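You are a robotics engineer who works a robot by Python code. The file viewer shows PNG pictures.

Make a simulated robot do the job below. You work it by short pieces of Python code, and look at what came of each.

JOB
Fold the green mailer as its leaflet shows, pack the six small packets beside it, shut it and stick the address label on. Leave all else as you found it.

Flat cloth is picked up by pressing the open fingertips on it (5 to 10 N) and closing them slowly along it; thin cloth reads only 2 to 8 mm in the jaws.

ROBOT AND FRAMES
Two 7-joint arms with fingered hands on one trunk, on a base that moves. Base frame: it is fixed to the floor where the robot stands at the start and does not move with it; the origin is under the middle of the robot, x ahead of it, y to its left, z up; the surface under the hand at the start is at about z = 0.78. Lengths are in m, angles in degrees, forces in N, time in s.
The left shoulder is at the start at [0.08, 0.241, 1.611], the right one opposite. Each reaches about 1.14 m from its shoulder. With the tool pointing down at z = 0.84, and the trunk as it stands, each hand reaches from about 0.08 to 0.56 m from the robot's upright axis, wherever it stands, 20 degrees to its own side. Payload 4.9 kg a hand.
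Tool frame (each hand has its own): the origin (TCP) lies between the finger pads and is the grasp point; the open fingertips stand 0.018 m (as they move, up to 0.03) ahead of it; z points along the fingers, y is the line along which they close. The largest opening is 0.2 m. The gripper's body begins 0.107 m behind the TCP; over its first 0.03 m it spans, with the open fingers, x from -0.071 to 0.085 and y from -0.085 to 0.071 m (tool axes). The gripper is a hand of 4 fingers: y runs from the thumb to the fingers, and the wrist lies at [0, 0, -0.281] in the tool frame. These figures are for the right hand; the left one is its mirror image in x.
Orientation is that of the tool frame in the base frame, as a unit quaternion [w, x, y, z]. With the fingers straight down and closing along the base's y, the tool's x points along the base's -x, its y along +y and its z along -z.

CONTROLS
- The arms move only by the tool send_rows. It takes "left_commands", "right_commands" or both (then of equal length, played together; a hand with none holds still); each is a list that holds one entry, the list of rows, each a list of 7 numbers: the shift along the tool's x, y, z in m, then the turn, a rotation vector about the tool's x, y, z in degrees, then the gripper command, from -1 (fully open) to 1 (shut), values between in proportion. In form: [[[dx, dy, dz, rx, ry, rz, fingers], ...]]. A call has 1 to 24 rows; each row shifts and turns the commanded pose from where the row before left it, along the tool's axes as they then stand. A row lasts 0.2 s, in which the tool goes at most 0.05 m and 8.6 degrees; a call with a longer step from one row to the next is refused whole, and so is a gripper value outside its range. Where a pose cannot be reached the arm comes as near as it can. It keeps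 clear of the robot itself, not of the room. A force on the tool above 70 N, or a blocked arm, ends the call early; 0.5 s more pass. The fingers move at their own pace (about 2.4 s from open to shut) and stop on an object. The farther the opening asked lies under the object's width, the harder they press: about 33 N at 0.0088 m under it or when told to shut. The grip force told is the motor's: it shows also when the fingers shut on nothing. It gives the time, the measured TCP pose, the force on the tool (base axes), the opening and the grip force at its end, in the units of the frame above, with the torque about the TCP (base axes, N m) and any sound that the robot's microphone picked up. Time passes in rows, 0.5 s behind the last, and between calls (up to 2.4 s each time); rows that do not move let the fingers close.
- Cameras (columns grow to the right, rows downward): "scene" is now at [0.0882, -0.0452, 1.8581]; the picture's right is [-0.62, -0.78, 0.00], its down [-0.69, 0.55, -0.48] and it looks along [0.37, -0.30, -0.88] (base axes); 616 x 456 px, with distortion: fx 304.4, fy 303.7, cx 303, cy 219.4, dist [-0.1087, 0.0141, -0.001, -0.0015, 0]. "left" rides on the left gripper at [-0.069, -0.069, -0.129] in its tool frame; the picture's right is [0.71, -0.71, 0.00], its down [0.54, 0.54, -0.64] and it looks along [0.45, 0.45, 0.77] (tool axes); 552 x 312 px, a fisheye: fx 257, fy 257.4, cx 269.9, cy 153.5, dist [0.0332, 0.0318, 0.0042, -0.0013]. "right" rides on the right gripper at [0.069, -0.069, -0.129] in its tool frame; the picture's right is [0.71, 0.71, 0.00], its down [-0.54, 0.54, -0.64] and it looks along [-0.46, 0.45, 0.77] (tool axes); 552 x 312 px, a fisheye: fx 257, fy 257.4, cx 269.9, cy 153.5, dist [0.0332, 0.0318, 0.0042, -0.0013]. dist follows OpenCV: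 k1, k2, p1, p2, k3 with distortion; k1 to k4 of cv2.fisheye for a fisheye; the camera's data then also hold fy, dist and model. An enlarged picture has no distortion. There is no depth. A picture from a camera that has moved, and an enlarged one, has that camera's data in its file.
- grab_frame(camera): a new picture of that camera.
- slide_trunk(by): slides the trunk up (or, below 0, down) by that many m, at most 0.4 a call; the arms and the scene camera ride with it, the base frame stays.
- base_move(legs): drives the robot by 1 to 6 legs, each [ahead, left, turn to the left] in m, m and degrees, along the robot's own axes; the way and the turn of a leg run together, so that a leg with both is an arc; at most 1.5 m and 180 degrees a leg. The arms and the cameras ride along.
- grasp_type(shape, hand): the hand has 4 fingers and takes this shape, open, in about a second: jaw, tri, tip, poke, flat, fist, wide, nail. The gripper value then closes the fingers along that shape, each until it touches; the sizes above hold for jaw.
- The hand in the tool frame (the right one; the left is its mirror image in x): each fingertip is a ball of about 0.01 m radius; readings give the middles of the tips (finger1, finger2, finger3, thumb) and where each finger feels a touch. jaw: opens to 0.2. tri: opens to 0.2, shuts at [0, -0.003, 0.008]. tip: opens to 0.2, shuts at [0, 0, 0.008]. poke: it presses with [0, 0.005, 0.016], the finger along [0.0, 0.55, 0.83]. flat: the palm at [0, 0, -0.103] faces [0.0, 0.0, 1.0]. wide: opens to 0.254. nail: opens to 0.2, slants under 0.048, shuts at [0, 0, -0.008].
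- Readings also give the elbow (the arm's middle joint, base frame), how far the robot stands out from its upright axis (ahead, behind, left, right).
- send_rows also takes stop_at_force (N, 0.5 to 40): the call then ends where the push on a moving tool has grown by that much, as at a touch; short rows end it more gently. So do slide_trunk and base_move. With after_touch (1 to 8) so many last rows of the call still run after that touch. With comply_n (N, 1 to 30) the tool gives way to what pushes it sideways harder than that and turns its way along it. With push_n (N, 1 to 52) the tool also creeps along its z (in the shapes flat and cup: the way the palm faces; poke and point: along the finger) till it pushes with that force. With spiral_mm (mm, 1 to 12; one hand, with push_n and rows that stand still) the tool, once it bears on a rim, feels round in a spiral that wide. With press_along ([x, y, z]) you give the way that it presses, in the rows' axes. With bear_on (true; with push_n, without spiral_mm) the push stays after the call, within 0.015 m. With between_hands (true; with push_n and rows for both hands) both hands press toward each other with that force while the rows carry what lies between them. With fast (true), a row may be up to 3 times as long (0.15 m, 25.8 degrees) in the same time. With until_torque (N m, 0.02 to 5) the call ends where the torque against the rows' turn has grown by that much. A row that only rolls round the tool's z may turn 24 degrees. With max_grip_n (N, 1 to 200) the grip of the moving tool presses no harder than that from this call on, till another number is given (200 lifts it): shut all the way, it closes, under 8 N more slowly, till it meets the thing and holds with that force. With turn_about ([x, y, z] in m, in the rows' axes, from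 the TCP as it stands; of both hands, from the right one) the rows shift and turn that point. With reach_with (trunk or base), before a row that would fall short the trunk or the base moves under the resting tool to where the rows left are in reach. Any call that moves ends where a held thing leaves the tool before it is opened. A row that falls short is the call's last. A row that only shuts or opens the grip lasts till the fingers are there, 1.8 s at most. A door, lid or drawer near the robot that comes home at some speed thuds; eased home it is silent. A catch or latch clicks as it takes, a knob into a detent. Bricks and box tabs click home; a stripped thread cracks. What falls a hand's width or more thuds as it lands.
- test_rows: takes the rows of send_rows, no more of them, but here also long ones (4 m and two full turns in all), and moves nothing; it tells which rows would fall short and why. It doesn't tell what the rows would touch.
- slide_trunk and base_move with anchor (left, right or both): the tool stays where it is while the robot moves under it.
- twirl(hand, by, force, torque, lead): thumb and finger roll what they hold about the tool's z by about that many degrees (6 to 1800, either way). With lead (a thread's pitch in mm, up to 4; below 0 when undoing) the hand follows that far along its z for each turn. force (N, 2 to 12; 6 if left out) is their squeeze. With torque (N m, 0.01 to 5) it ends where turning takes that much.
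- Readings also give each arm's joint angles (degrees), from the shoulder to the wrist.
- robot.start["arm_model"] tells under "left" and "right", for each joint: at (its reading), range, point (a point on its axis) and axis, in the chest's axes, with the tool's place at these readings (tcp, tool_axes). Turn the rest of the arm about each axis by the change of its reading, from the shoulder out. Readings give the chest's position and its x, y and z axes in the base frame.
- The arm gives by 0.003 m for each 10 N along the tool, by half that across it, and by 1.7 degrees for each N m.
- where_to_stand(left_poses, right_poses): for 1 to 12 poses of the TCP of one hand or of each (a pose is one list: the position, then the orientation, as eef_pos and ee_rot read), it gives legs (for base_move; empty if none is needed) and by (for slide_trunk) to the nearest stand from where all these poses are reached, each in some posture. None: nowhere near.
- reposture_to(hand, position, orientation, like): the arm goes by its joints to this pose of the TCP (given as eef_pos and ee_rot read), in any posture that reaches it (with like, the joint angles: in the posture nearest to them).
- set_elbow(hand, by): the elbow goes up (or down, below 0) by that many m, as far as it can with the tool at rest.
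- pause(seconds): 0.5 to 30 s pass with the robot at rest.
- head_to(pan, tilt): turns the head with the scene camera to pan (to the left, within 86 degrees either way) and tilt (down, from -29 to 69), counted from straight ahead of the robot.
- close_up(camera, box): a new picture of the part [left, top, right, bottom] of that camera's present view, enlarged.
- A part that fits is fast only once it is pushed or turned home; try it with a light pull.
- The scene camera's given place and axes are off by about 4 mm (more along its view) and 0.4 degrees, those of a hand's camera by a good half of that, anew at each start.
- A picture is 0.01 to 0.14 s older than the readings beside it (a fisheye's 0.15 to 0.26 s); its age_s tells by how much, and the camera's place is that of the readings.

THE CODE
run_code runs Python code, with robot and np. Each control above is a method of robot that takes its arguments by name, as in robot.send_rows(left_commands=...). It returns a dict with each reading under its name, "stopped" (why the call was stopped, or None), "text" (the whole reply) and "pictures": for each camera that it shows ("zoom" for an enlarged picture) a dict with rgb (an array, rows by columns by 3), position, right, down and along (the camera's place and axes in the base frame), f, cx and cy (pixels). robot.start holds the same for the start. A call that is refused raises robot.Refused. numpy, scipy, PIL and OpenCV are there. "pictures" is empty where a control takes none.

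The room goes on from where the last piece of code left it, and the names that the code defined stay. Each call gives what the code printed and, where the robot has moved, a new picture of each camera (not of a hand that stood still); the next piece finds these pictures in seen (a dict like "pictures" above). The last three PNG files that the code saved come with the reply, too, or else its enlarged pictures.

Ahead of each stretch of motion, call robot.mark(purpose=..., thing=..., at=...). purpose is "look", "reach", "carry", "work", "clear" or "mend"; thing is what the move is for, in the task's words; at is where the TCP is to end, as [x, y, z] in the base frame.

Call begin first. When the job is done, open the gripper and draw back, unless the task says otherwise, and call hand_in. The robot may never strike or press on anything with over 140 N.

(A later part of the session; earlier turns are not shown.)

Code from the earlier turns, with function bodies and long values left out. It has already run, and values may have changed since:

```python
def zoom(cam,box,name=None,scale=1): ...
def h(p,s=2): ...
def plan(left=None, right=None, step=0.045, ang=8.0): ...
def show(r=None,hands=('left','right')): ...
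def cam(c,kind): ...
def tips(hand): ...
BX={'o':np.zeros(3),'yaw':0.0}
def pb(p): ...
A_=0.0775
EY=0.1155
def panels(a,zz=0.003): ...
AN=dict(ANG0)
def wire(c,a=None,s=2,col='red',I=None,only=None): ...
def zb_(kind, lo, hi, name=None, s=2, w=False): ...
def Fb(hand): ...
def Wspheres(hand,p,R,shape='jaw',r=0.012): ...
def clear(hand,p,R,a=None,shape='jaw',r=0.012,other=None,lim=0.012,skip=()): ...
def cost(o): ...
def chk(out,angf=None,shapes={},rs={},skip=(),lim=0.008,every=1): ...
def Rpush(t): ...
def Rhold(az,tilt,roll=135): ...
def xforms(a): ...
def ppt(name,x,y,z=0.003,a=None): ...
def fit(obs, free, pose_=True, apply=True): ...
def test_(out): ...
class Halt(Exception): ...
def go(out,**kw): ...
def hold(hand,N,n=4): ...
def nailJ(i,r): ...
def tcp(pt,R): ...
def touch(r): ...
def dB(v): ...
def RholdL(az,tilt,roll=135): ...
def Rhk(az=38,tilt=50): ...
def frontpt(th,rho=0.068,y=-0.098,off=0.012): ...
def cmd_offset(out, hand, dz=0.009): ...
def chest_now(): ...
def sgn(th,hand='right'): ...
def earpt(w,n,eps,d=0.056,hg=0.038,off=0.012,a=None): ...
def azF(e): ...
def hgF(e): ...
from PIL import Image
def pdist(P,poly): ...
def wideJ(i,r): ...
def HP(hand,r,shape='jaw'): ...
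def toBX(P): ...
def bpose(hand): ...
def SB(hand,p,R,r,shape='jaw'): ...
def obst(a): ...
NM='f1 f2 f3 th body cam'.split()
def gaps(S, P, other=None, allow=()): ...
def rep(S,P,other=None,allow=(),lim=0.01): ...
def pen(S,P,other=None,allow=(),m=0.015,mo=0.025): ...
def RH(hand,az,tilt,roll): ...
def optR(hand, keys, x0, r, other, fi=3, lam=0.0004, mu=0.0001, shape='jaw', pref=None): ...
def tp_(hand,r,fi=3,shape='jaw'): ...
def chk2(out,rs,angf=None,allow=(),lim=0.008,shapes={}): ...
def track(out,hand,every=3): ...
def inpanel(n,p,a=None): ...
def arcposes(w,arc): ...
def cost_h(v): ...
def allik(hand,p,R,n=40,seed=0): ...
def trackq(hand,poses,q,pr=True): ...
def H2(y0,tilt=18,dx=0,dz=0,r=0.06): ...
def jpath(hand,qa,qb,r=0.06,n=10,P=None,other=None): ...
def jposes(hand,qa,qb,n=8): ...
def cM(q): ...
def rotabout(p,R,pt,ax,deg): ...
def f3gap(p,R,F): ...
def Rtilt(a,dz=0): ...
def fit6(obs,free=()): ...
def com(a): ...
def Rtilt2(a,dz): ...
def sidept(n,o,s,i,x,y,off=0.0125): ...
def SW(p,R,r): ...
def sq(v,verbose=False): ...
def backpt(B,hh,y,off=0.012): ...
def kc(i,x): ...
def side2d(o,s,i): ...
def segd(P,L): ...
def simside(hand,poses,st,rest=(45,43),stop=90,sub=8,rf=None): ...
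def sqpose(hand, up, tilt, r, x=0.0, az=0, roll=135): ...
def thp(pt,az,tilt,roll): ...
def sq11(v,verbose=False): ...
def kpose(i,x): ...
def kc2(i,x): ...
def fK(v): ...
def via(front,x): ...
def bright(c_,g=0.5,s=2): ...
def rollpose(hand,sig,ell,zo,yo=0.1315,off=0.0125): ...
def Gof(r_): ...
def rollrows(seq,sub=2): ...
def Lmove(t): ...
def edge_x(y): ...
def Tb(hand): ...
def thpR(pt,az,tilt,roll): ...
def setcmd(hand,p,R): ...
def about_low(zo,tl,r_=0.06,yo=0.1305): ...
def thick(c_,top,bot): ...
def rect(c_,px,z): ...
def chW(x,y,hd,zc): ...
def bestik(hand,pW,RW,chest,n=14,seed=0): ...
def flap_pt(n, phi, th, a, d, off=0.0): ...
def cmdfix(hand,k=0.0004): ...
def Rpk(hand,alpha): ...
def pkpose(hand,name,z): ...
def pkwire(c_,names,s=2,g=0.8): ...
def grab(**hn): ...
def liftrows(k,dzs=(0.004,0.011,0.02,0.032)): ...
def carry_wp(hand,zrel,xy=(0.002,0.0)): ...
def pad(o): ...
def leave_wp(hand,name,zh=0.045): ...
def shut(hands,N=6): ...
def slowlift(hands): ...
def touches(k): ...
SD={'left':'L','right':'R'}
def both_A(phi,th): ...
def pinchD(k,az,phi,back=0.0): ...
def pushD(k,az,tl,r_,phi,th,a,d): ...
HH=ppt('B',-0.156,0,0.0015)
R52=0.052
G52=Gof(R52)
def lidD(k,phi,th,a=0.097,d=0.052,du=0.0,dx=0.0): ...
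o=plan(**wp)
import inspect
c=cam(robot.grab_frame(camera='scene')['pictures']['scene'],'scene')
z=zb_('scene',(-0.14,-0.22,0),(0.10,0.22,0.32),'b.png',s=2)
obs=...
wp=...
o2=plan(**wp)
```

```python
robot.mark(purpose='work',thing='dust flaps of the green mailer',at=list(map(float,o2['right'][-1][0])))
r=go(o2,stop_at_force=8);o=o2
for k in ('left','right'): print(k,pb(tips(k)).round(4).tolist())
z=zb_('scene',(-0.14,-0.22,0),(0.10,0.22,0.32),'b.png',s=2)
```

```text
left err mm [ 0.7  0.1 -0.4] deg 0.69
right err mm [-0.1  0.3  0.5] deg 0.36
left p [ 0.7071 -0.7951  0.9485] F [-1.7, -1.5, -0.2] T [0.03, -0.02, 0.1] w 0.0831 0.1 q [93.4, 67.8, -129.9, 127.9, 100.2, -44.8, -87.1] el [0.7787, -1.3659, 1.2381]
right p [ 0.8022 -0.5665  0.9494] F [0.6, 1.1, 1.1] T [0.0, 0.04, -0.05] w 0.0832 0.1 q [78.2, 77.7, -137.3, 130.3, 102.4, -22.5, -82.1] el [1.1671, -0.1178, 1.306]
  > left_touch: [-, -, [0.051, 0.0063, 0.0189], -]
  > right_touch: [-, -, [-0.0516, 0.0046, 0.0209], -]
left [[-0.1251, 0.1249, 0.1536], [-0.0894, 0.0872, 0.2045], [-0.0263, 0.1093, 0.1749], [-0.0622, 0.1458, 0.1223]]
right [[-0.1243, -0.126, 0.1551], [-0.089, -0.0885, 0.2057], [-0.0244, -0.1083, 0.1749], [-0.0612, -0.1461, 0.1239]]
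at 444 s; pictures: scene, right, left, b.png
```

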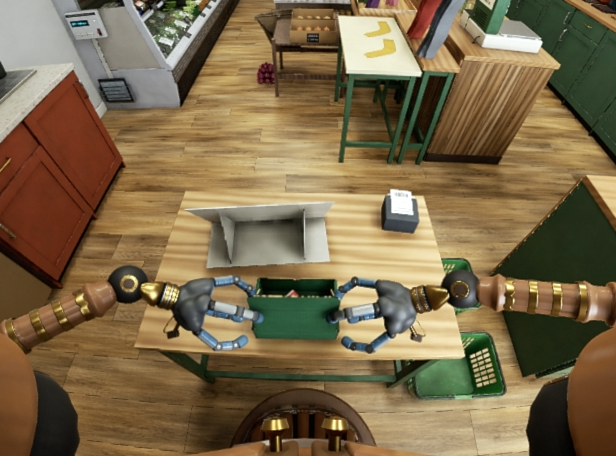

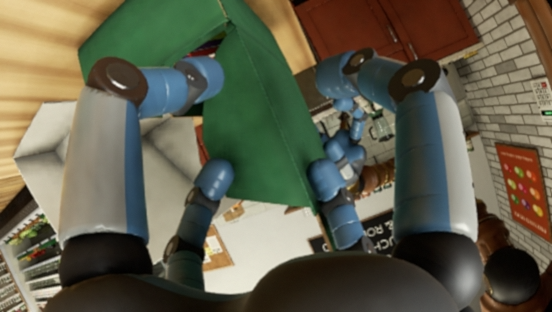

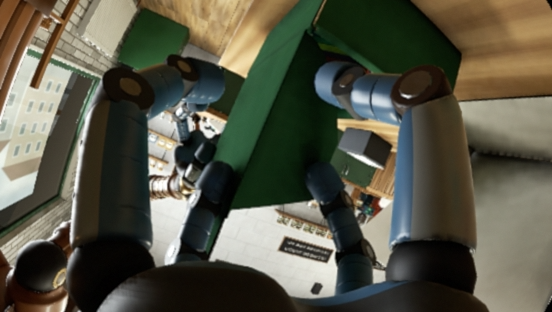

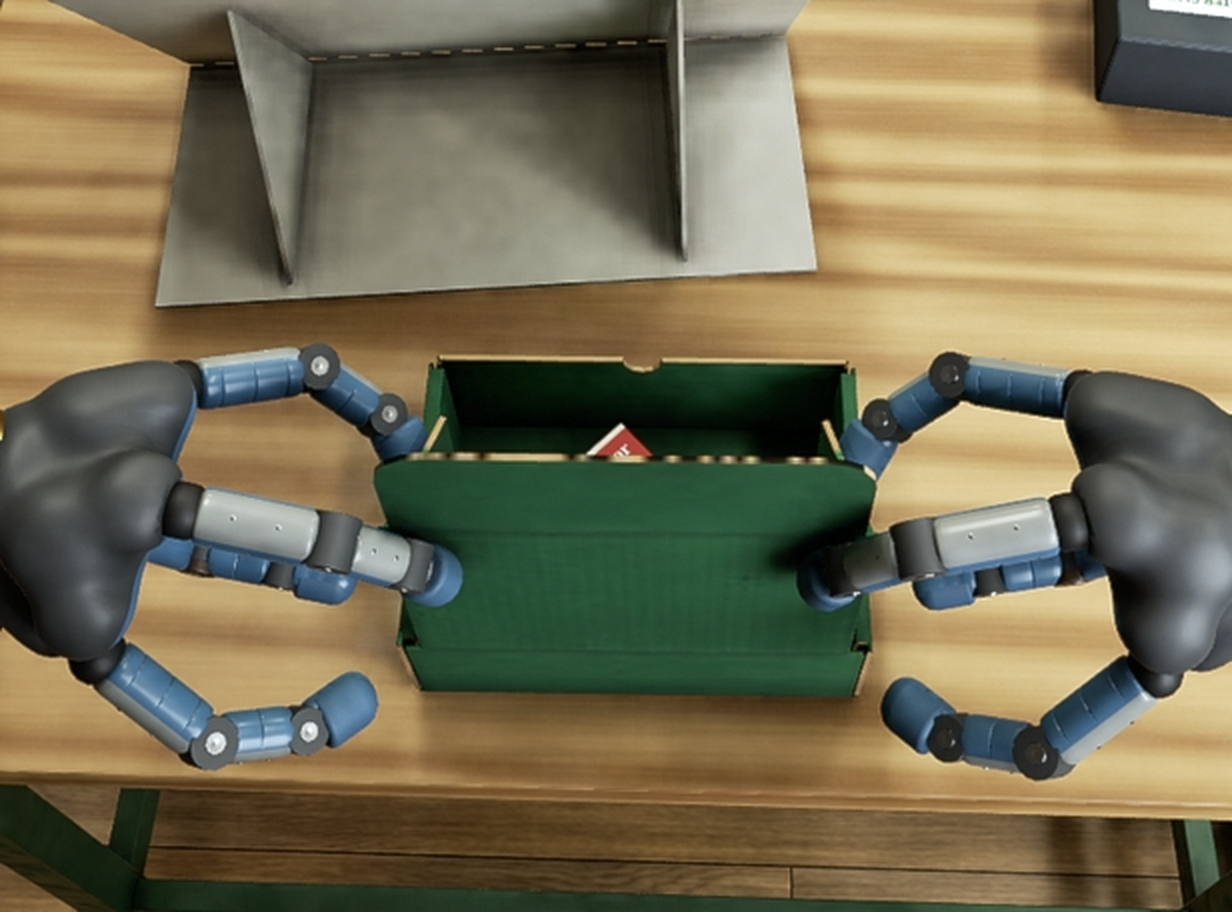

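```python
obs=[(z,h((444,418)),'dL',(-0.2733,0.177,0.0015)),(z,h((826,422)),'dR',(-0.2733,-0.177,0.0015)),
(z,h((438,358)),'F',(0.155,EY,0.0015)),(z,h((849,364)),'F',(0.155,-EY,0.0015)),(z,h((413,456)),'tuck',(-0.3778,0.084,0.0015)),(z,h((833,460)),'tuck',(-0.3778,-0.084,0.0015))]
fit(obs,['lid','dL','dR'],pose_=False)
wire(z).save('a.png')
for k in ('left','right'): setcmd(k,*o[k][-1][:2])
ths=list(range(6,51,4))
o2=plan(**{k:[(*tcp(*lidD(k,101,t)),G52,0.02) for t in ths] for k in ('left','right')})
print(len(o2['left']),len(ths))
track(o2,'left',3);track(o2,'right',3)
chk2(o2,{'left':R52,'right':R52},angf=lambda i:both_A(100,ths[min(i,len(ths)-1)]),allow=('dL','dR','lid'),lim=0.010)
for t in (10,20,30,40,50):
    A=both_A(100,t);print(t,[ppt('dL',x,y,0.0015,A).round(3).tolist() for x,y in[(-0.162,0.121),(-0.172,0.138),(-0.19,0.156),(-0.2215,0.177),(-0.2733,0.177)]])
```

```text
pose [  -0.0003   -1.6154 -310.3811] {'lid': 6.1, 'dL': 104.3, 'dR': 103.3} res mm [1.3 2.  0.5 0.8 1.2 0.4]
12 12
0 [  90.   67. -128.  125.  104.  -47.  -86.] err 0.0 0.0 elbow [-0.34  0.62  0.45]
3 [  84.   66. -124.  118.  112.  -54.  -80.] err 0.0 0.0 elbow [-0.3   0.61  0.45]
6 [  77.   65. -121.  110.  120.  -60.  -76.] err 0.0 0.0 elbow [-0.25  0.6   0.44]
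9 [  71.   63. -120.  100.  127.  -67.  -72.] err 0.0 0.0 elbow [-0.22  0.58  0.43]
11 [  68.   62. -119.   94.  131.  -72.  -70.] err 0.0 0.0 elbow [-0.19  0.56  0.42]
0 [  78.   76. -135.  127.  108.  -28.  -84.] err 0.0 0.0 elbow [-0.24 -0.67  0.52]
3 [  74.   74. -130.  120.  119.  -38.  -81.] err 0.0 0.0 elbow [-0.21 -0.66  0.5 ]
6 [  70.   72. -127.  112.  127.  -47.  -79.] err 0.0 0.0 elbow [-0.18 -0.64  0.49]
9 [  65.   69. -126.  103.  135.  -55.  -76.] err 0.0 0.0 elbow [-0.16 -0.62  0.47]
11 [  62.   67. -125.   96.  140.  -61.  -74.] err 0.0 0.0 elbow [-0.14 -0.6   0.46]
Traceback (most recent call last):
  File "code214", line 10, in <module>
    chk2(o2,{'left':R52,'right':R52},angf=lambda i:both_A(100,ths[min(i,len(ths)-1)]),allow=('dL','dR','lid'),lim=0.010)
    ~~~~^^^^^^^^^^^^^^^^^^^^^^^^^^^^^^^^^^^^^^^^^^^^^^^^^^^^^^^^^^^^^^^^^^^^^^^^^^^^^^^^^^^^^^^^^^^^^^^^^^^^^^^^^^^^^^^^
  File "code83", line 9, in chk2
    m=[(k,rep(S[k],P,S['left' if k=='right' else 'right'],allow,lim)) for k in out]
          ~~~^^^^^^^^^^^^^^^^^^^^^^^^^^^^^^^^^^^^^^^^^^^^^^^^^^^^^^^
  File "code82", line 40, in rep
    return {n:(int(round(d.min()*1000)),NM[int(S[d.argmin(),4])]) for n,d in gaps(S,P,other,allow).items() if d.min()<lim}
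                                                                             ~~~~^^^^^^^^^^^^^^^^^
  File "code82", line 34, in gaps
    for m,f in allow:
        ^^^
ValueError: too many values to unpack (expected 2)
at 444 s; pictures: a.png
```

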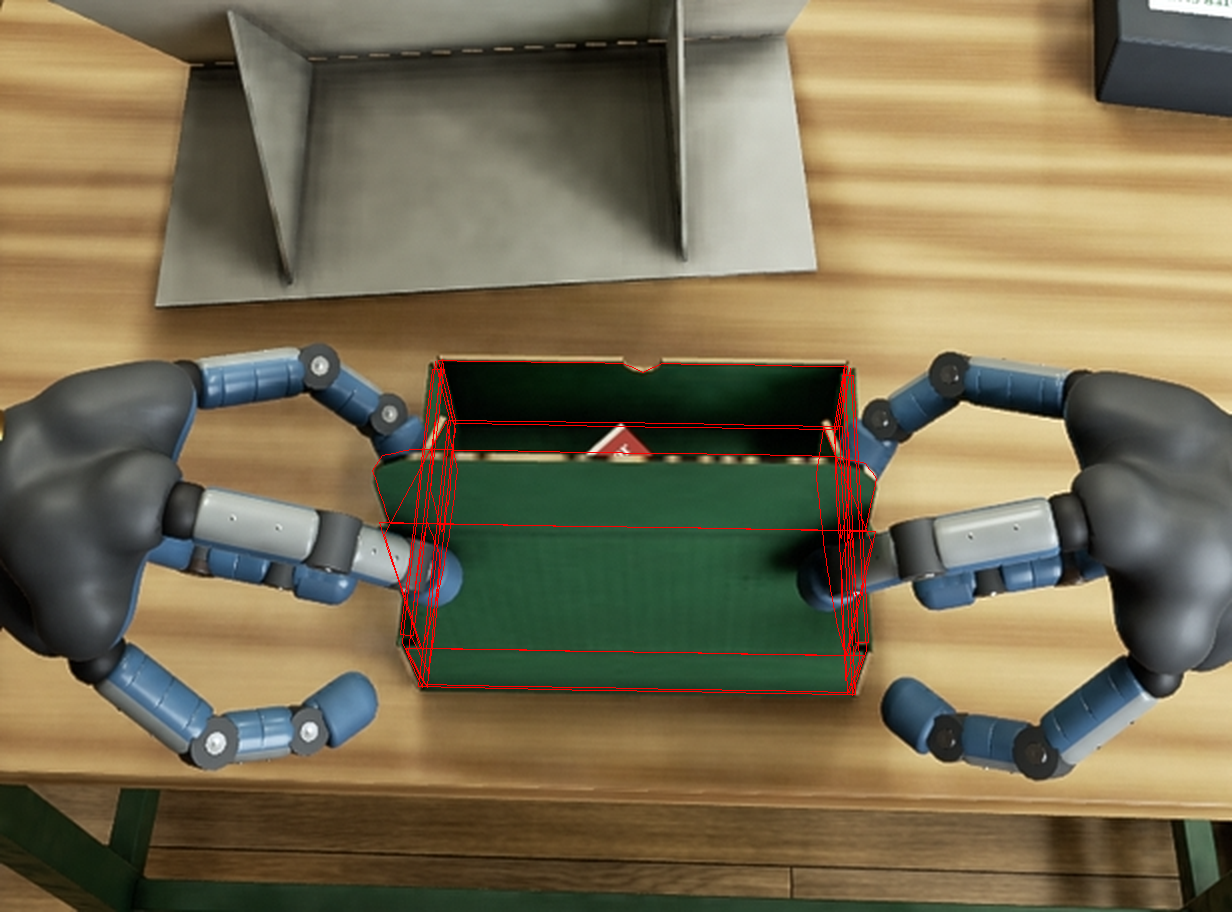

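```python
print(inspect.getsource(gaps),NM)
chk2(o2,{'left':R52,'right':R52},angf=lambda i:both_A(103,ths[min(i,len(ths)-1)]+1),lim=0.010)
for t in (10,20,30,40,50):
    A=both_A(103,t);print(t,[ppt('dL',x,y,0.0015,A).round(3).tolist() for x,y in[(-0.162,0.121),(-0.172,0.138),(-0.19,0.156),(-0.2215,0.177),(-0.2733,0.177)]])
print(panels(AN)['iL'].round(4),panels(AN)['sL'].round(4))
```

```text
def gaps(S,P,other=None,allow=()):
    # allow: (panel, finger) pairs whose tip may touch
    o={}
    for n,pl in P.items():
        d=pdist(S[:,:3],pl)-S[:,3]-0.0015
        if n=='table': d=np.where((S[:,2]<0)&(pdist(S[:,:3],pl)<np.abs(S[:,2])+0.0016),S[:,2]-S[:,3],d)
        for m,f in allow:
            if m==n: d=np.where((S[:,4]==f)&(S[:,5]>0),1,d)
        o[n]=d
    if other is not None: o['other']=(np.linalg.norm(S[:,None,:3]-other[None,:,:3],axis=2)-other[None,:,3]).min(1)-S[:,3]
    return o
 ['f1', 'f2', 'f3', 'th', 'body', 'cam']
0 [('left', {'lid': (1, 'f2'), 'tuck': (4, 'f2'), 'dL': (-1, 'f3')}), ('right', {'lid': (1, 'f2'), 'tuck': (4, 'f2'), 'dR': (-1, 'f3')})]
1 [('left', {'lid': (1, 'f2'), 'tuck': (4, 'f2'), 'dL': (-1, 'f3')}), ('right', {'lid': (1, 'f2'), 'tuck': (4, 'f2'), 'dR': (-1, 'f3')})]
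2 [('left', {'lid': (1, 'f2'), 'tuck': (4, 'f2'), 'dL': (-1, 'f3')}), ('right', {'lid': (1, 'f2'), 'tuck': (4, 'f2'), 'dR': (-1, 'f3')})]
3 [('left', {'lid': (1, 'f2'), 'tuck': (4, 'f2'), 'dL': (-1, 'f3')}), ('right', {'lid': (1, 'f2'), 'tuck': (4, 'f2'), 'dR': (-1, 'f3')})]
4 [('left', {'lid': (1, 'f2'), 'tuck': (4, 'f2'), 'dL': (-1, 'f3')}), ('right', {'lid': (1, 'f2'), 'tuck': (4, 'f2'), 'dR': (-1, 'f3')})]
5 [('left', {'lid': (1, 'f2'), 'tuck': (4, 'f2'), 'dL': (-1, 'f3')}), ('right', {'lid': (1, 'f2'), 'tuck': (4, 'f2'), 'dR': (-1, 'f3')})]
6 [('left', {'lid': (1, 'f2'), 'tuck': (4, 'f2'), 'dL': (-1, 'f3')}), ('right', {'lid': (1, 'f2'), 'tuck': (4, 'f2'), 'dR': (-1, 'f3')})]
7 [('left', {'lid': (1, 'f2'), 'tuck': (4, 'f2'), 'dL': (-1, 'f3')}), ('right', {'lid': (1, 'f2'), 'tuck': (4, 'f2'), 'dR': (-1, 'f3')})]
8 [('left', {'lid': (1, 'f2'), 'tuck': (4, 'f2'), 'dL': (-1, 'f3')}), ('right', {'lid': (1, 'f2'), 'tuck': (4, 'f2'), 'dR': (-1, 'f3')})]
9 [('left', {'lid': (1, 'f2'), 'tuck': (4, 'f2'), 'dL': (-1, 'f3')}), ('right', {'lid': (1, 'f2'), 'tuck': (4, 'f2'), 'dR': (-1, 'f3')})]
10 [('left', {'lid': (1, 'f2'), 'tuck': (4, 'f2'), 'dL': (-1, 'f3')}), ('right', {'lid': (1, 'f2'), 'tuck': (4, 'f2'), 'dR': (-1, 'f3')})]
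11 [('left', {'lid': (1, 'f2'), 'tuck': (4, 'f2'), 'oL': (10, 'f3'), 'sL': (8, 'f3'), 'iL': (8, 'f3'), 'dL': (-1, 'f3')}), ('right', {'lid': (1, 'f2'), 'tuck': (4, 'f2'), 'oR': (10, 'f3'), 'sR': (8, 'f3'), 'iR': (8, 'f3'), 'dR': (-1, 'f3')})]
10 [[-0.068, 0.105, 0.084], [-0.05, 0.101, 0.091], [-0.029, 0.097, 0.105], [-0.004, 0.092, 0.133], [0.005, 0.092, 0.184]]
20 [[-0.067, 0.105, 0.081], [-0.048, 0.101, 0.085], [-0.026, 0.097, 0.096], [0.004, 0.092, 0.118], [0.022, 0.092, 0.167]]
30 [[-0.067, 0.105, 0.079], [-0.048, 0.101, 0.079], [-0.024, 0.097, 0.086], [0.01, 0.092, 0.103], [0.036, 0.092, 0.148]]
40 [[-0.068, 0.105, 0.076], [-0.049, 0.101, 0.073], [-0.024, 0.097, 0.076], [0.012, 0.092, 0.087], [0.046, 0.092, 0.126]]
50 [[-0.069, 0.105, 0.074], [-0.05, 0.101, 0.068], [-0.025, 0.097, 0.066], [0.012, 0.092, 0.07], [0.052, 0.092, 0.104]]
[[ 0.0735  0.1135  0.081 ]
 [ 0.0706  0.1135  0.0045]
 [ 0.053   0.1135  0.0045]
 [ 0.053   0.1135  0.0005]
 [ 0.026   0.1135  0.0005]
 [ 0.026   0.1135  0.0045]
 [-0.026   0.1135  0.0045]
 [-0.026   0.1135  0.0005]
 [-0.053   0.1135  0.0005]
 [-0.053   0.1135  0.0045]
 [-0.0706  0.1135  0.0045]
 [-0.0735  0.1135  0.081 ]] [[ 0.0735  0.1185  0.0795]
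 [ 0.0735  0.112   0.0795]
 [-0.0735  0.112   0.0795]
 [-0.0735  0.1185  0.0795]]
at 444 s; pictures: none, as the robot has not moved
```

```python
oA={k:v[:6] for k,v in o2.items()};oB={k:v[6:] for k,v in o2.items()}
robot.mark(purpose='work',thing='lid of the green mailer',at=list(map(float,o2['right'][-1][0])))
r=go(oA,stop_at_force=8);o=oA
for k in ('left','right'): print(k,pb(tips(k)).round(4).tolist())
z=zb_('scene',(-0.14,-0.22,0),(0.10,0.22,0.32),'b.png',s=2)
wire(z,both_A(103,27)).save('a.png')
```

```text
left err mm [ 1.9  0.6 -0.8] deg 0.8
right err mm [ 0.4 -1.1  0.8] deg 0.46
left p [ 0.6754 -0.7808  0.9377] F [-0.6, -0.9, 1.4] T [0.05, 0.04, 0.05] w 0.0831 0.1 q [80.6, 66.0, -122.8, 113.8, 116.5, -57.1, -77.0] el [0.7048, -1.3182, 1.2287]
right p [ 0.7699 -0.5541  0.9393] F [1.6, 0.1, 1.0] T [-0.02, 0.06, -0.03] w 0.0835 0.2 q [71.7, 73.0, -128.6, 116.6, 123.7, -42.1, -78.5] el [1.1139, -0.1243, 1.2753]
  > left_touch: [-, [0.0081, 0.0495, 0.0076], [0.0507, 0.0048, 0.02], -]
  > right_touch: [-, [-0.0071, 0.0502, 0.0075], [-0.0507, 0.0056, 0.0191], -]
left [[-0.0921, 0.1237, 0.1642], [-0.038, 0.087, 0.197], [0.0074, 0.1081, 0.1416], [-0.0476, 0.1445, 0.1098]]
right [[-0.0913, -0.1248, 0.1662], [-0.0384, -0.0876, 0.1984], [0.0084, -0.1085, 0.1439], [-0.0463, -0.1448, 0.112]]
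at 446 s; pictures: scene, right, left, b.png, a.png
```

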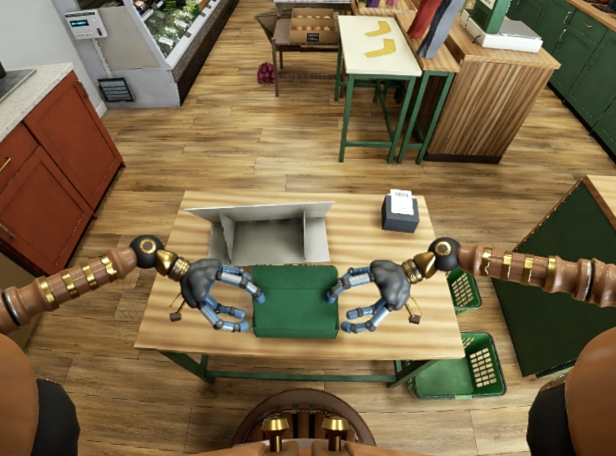

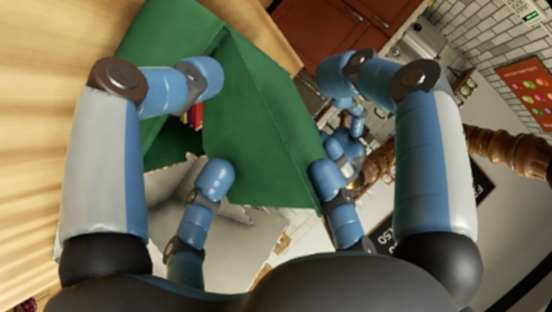

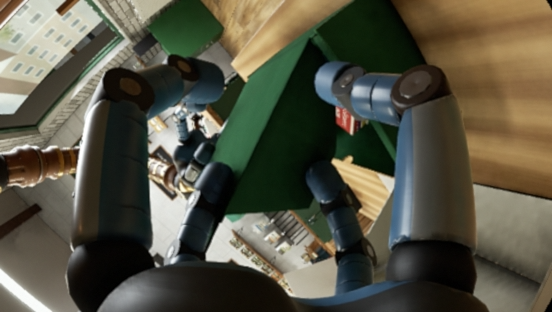

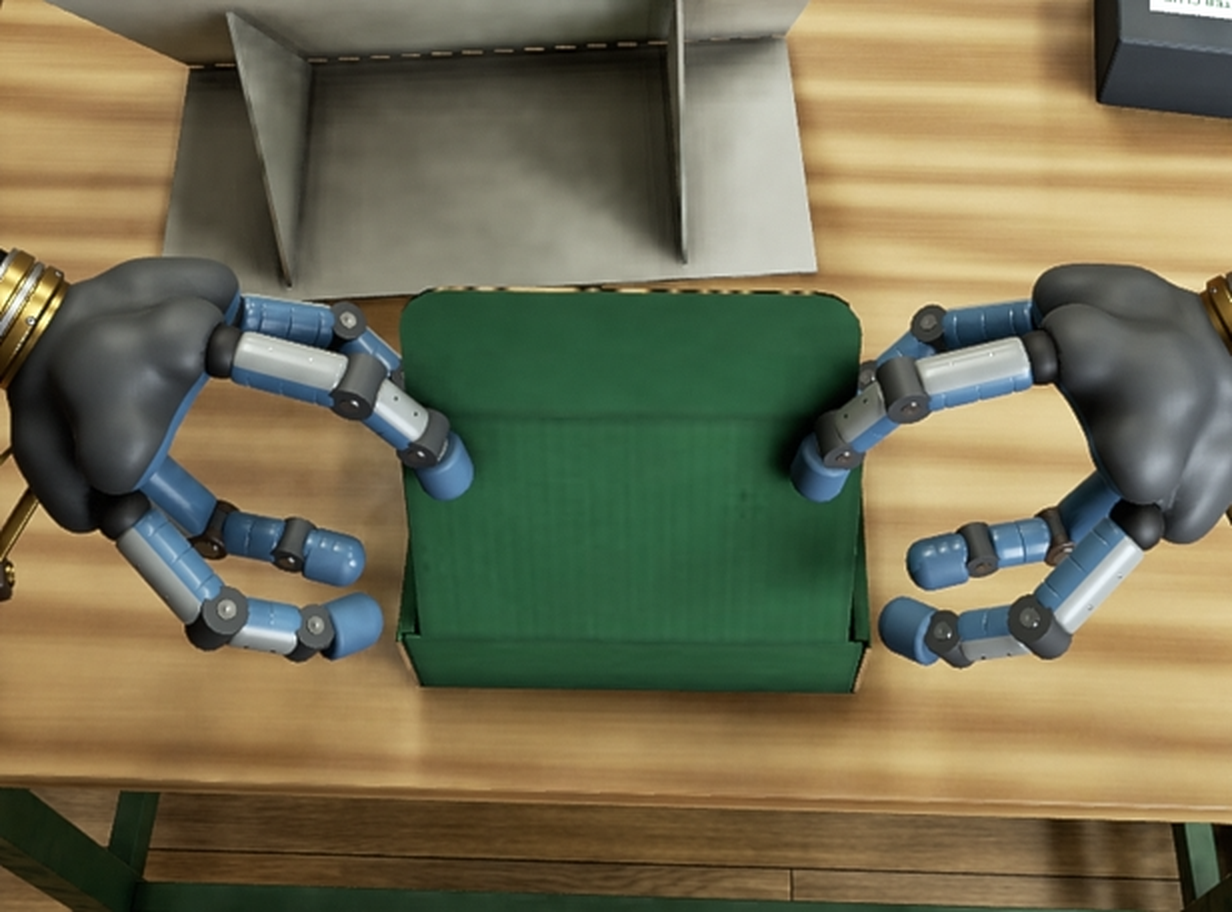

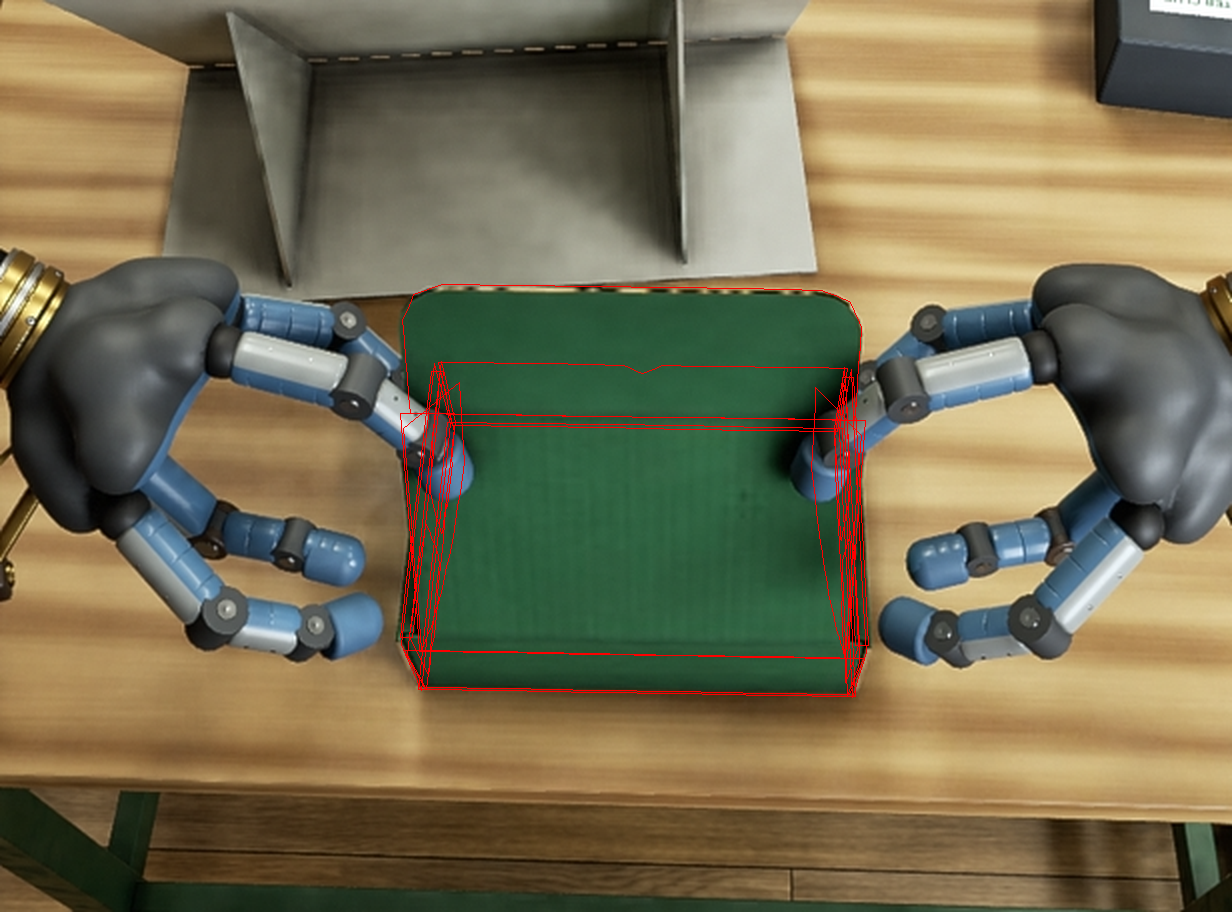

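```python
for k in ('left','right'): setcmd(k,*o[k][-1][:2])
oB=plan(**{k:[(*tcp(*lidD(k,101,t,dx=0.001)),G52,0.02) for t in (30,34,38,42,46,50)] for k in ('left','right')})
r=go(oB,stop_at_force=8);o=oB
for k in ('left','right'): print(k,pb(tips(k)).round(4).tolist())
z=zb_('scene',(-0.12,-0.2,0),(0.14,0.2,0.25),'b.png',s=2)
wire(z,both_A(103,51)).save('a.png')
```

```text
left err mm [ 2.   0.3 -0.2] deg 0.63
right err mm [-2.2 -0.5  1.2] deg 0.53
left p [ 0.6488 -0.7698  0.9136] F [-2.0, -1.3, 0.4] T [0.01, 0.03, 0.05] w 0.0819 0.1 q [68.6, 62.8, -120.2, 95.4, 130.9, -70.2, -70.0] el [0.6481, -1.2469, 1.2069]
right p [ 0.7405 -0.5423  0.915 ] F [-0.4, 1.3, 2.0] T [0.05, 0.06, -0.07] w 0.0828 0.1 q [64.3, 65.7, -124.0, 98.1, 135.9, -61.0, -70.9] el [1.06, -0.1493, 1.2255]
  > left_touch: [-, -, [0.0501, 0.0064, 0.0189], -]
  > right_touch: [-, [-0.0093, 0.0491, 0.0075], [-0.0508, 0.0059, 0.02], -]
left [[-0.0563, 0.124, 0.1602], [0.0054, 0.087, 0.1676], [0.0247, 0.1087, 0.1011], [-0.0375, 0.1447, 0.0925]]
right [[-0.0524, -0.1242, 0.162], [0.0092, -0.0886, 0.1692], [0.0291, -0.1071, 0.1022], [-0.0333, -0.1443, 0.0942]]
at 448 s; pictures: scene, right, left, b.png, a.png
```

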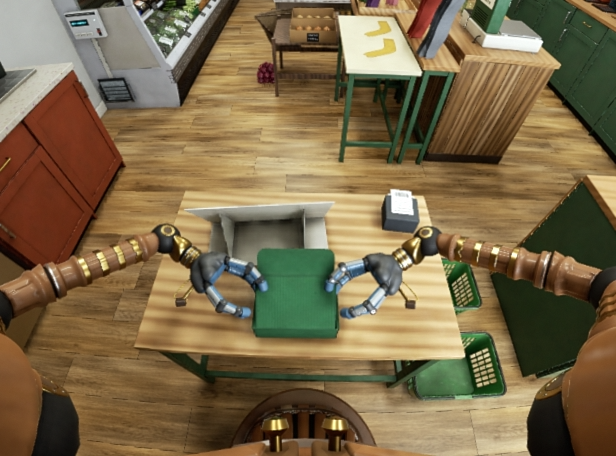

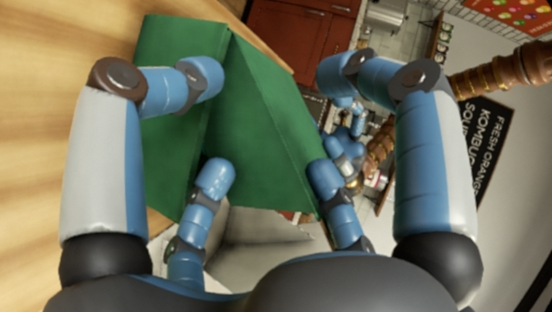

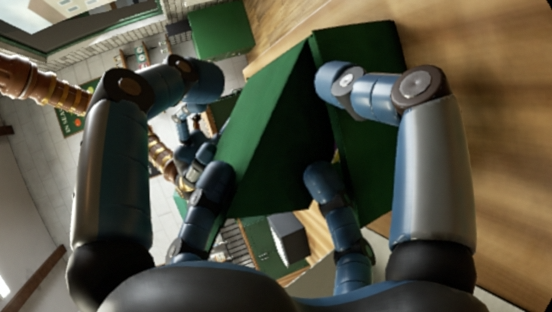

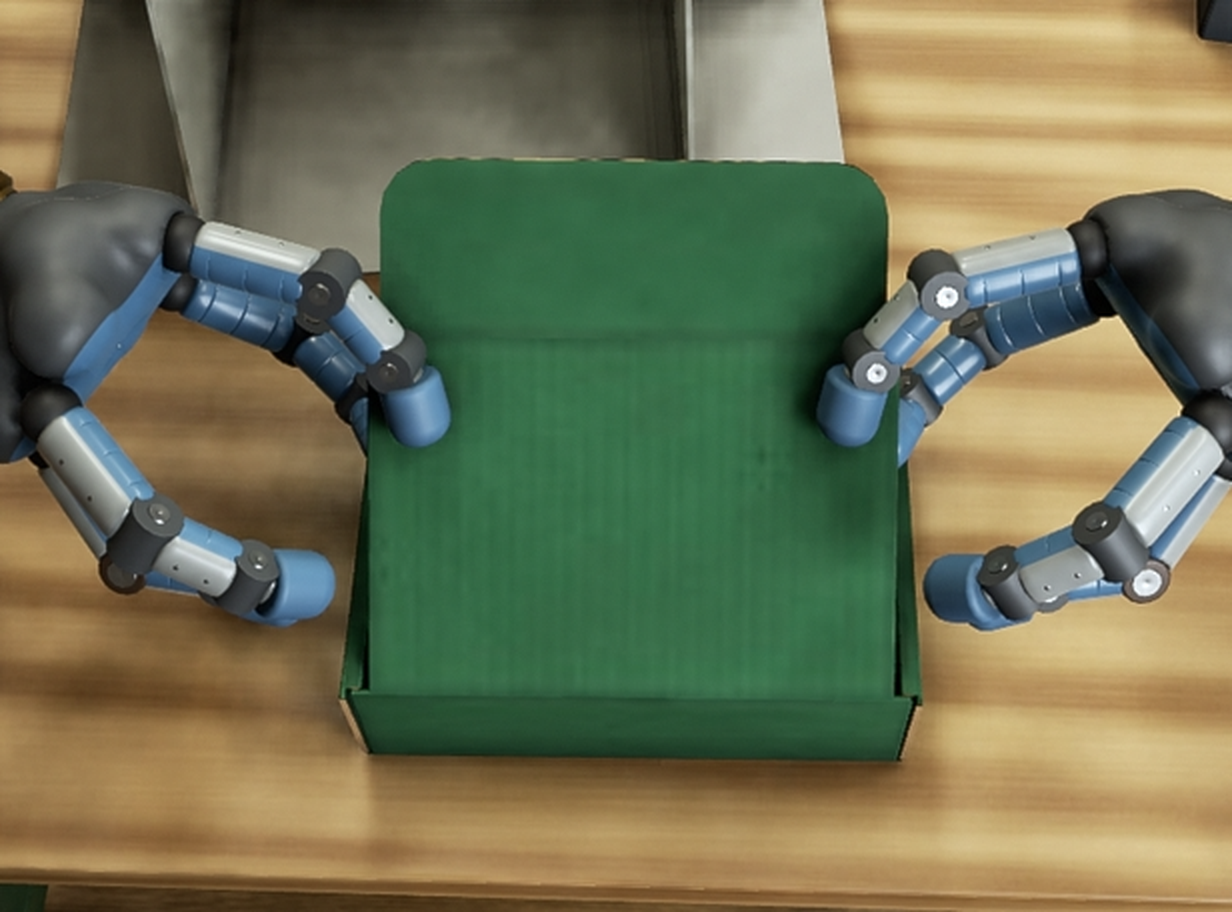

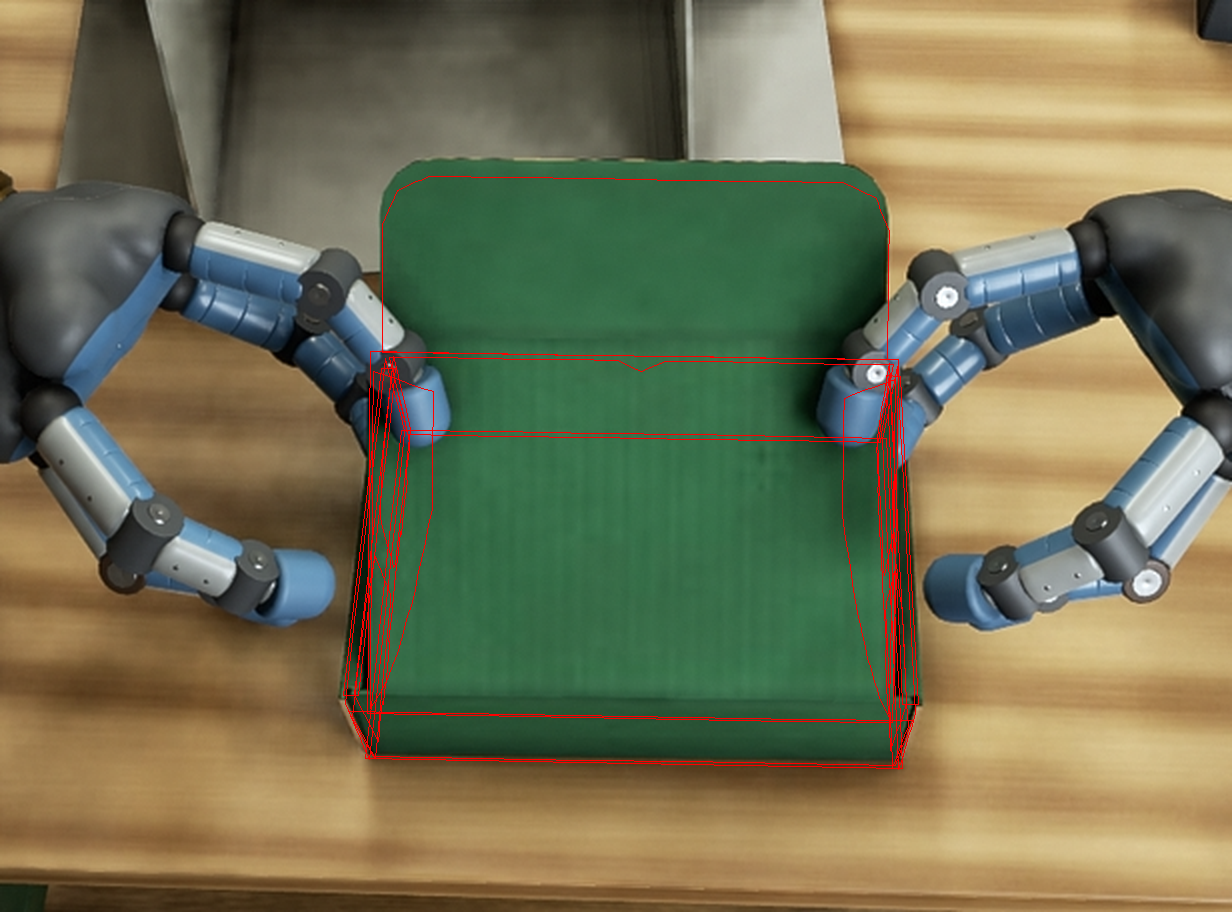

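```python
zs=z
zr=cam(zoom('right',[110,0,400,240]),'right');zl=cam(zoom('left',[160,0,450,240]),'left')
A=both_A(103,51);A['B']=91;A['lid']=50
wire(zr,A,s=2,I=None).save('a.png');wire(zl,A,s=2).save('b.png')
print(zr['rgb'].shape)
```

```text
(552, 552, 3)
at 448 s; pictures: a.png, b.png
```

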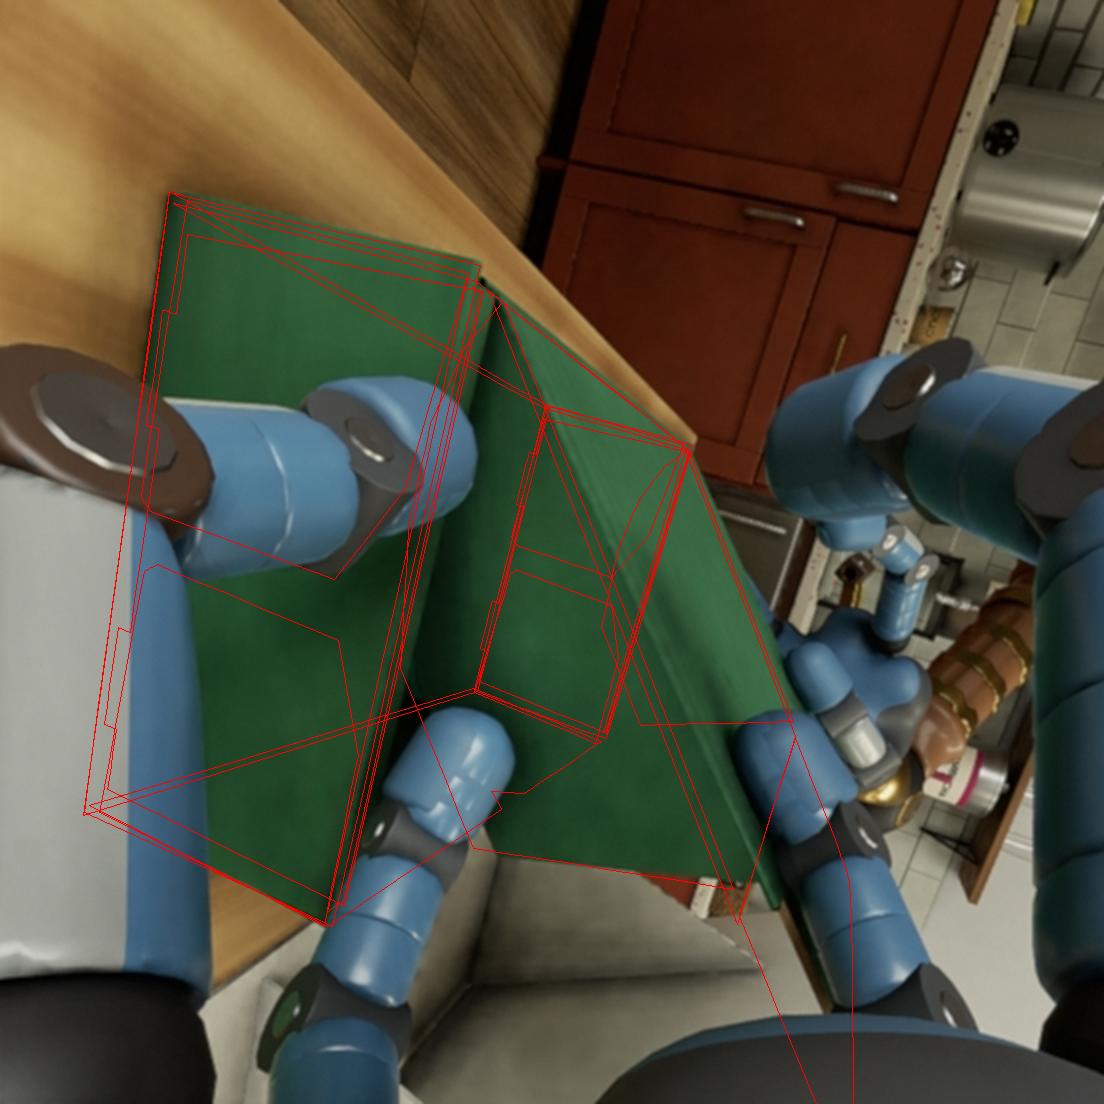

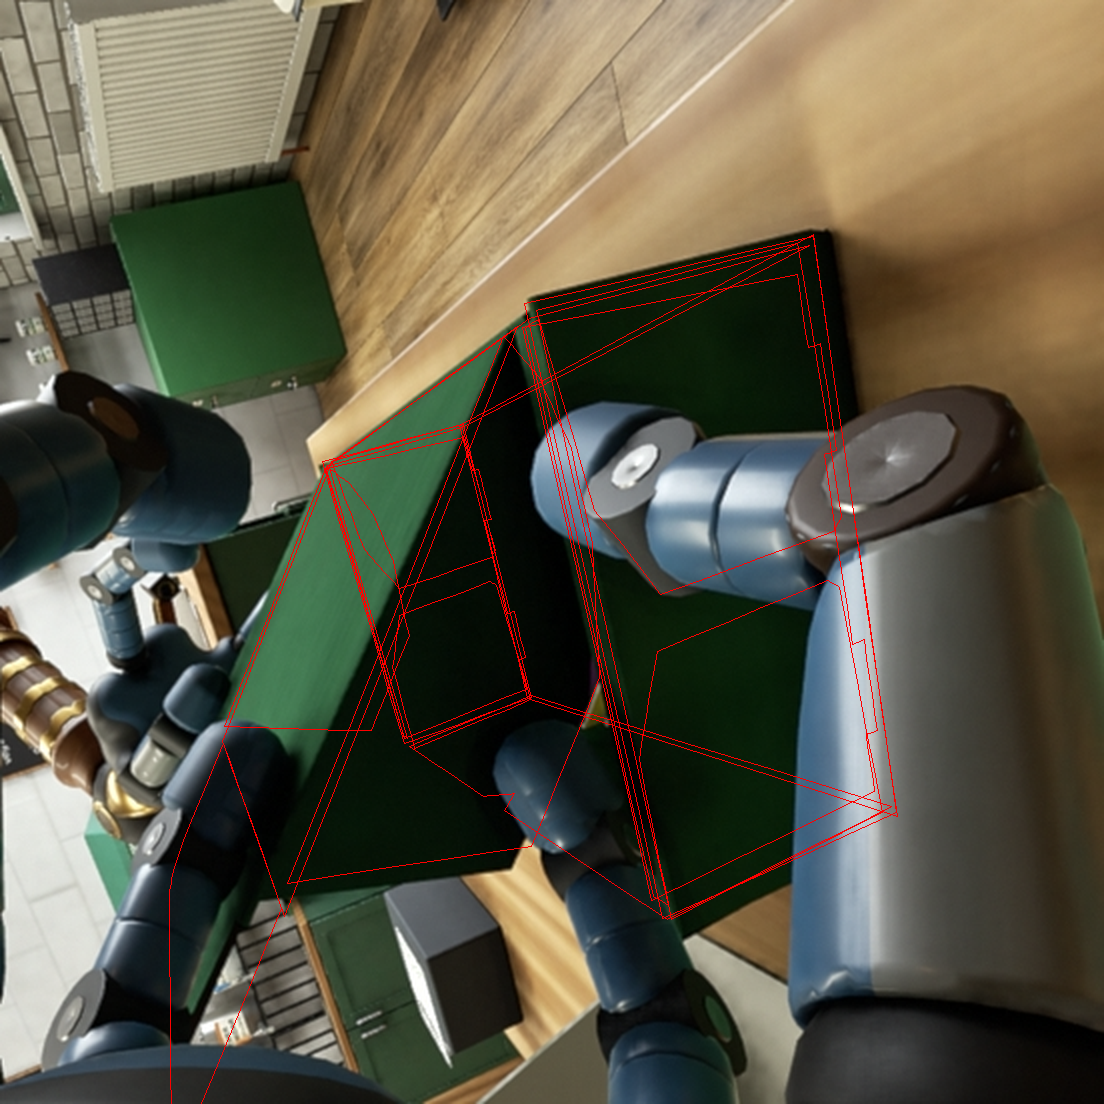

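```python
AN.update(A)
obs=[(zr,h((778,908)),'lid',(-0.3055,-0.1077,0.0)),(zr,h((497,853)),'dR',(-0.2733,-0.177,0.0)),(zr,h((481,266)),'oR',(-A_,-0.198,0.0)),(zr,h((323,925)),'oR',(A_,-0.198,0.0)),
(zl,h((511,868)),'dL',(-0.2733,0.177,0.0)),(zl,h((528,299)),'oL',(-A_,0.198,0.0)),(zl,h((683,935)),'oL',(A_,0.198,0.0)),
(zs,h((425,159)),'tuck',(-0.3778,0.084,0.0015)),(zs,h((845,163)),'tuck',(-0.3778,-0.084,0.0015)),(zs,h((369,693)),'lid',(-0.156,0.1077,0.0)),(zs,h((895,698)),'lid',(-0.156,-0.1077,0.0)),(zs,h((371,753)),'B',(-A_,EY,0.0)),(zs,h((901,760)),'B',(-A_,-EY,0.0))]
fit(obs,['B','lid','dL','dR','tuck'])
print(BX,AN)
wire(zr).save('a.png');wire(zs).save('b.png')
for k in ('left','right'): print(k,pb(tips(k)).round(4).tolist())
print(xforms(AN)['lid']@np.array([-0.156,0,0.0015,1]),xforms(AN)['lid']@np.array([-0.3055,0,0.0015,1]))
```

```text
pose [ 0.0018  0.0089 -1.9005] {'B': 92.2, 'lid': 45.7, 'dL': 104.8, 'dR': 107.6, 'tuck': 3.6} res mm [3.5 2.7 2.  3.1 1.1 2.3 2.6 1.2 1.6 0.8 2.5 2.4 4.3]
{'o': array([0.0018, 0.0089, 0.    ]), 'yaw': np.float64(-1.90052720315138)} {'F': 87.51507832618846, 'B': 92.16117991814212, 'eFL': 90, 'eFR': 90, 'eBL': 90, 'eBR': 90, 'oL': 90, 'oR': 90, 'sL': 90, 'sR': 90, 'iL': 90, 'iR': 90, 'lid': 45.671282103685634, 'dL': 104.83272630857975, 'dR': 107.64577778324993, 'tuck': 3.600218053229436}
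left [[-0.0583, 0.1235, 0.1602], [0.0034, 0.0865, 0.1676], [0.0226, 0.1081, 0.1011], [-0.0396, 0.1442, 0.0925]]
right [[-0.0546, -0.1247, 0.162], [0.0071, -0.0891, 0.1692], [0.027, -0.1076, 0.1022], [-0.0355, -0.1448, 0.0942]]
[-0.0745  0.      0.0799  1.    ] [0.0363 0.     0.1803 1.    ]
at 448 s; pictures: a.png, b.png
```

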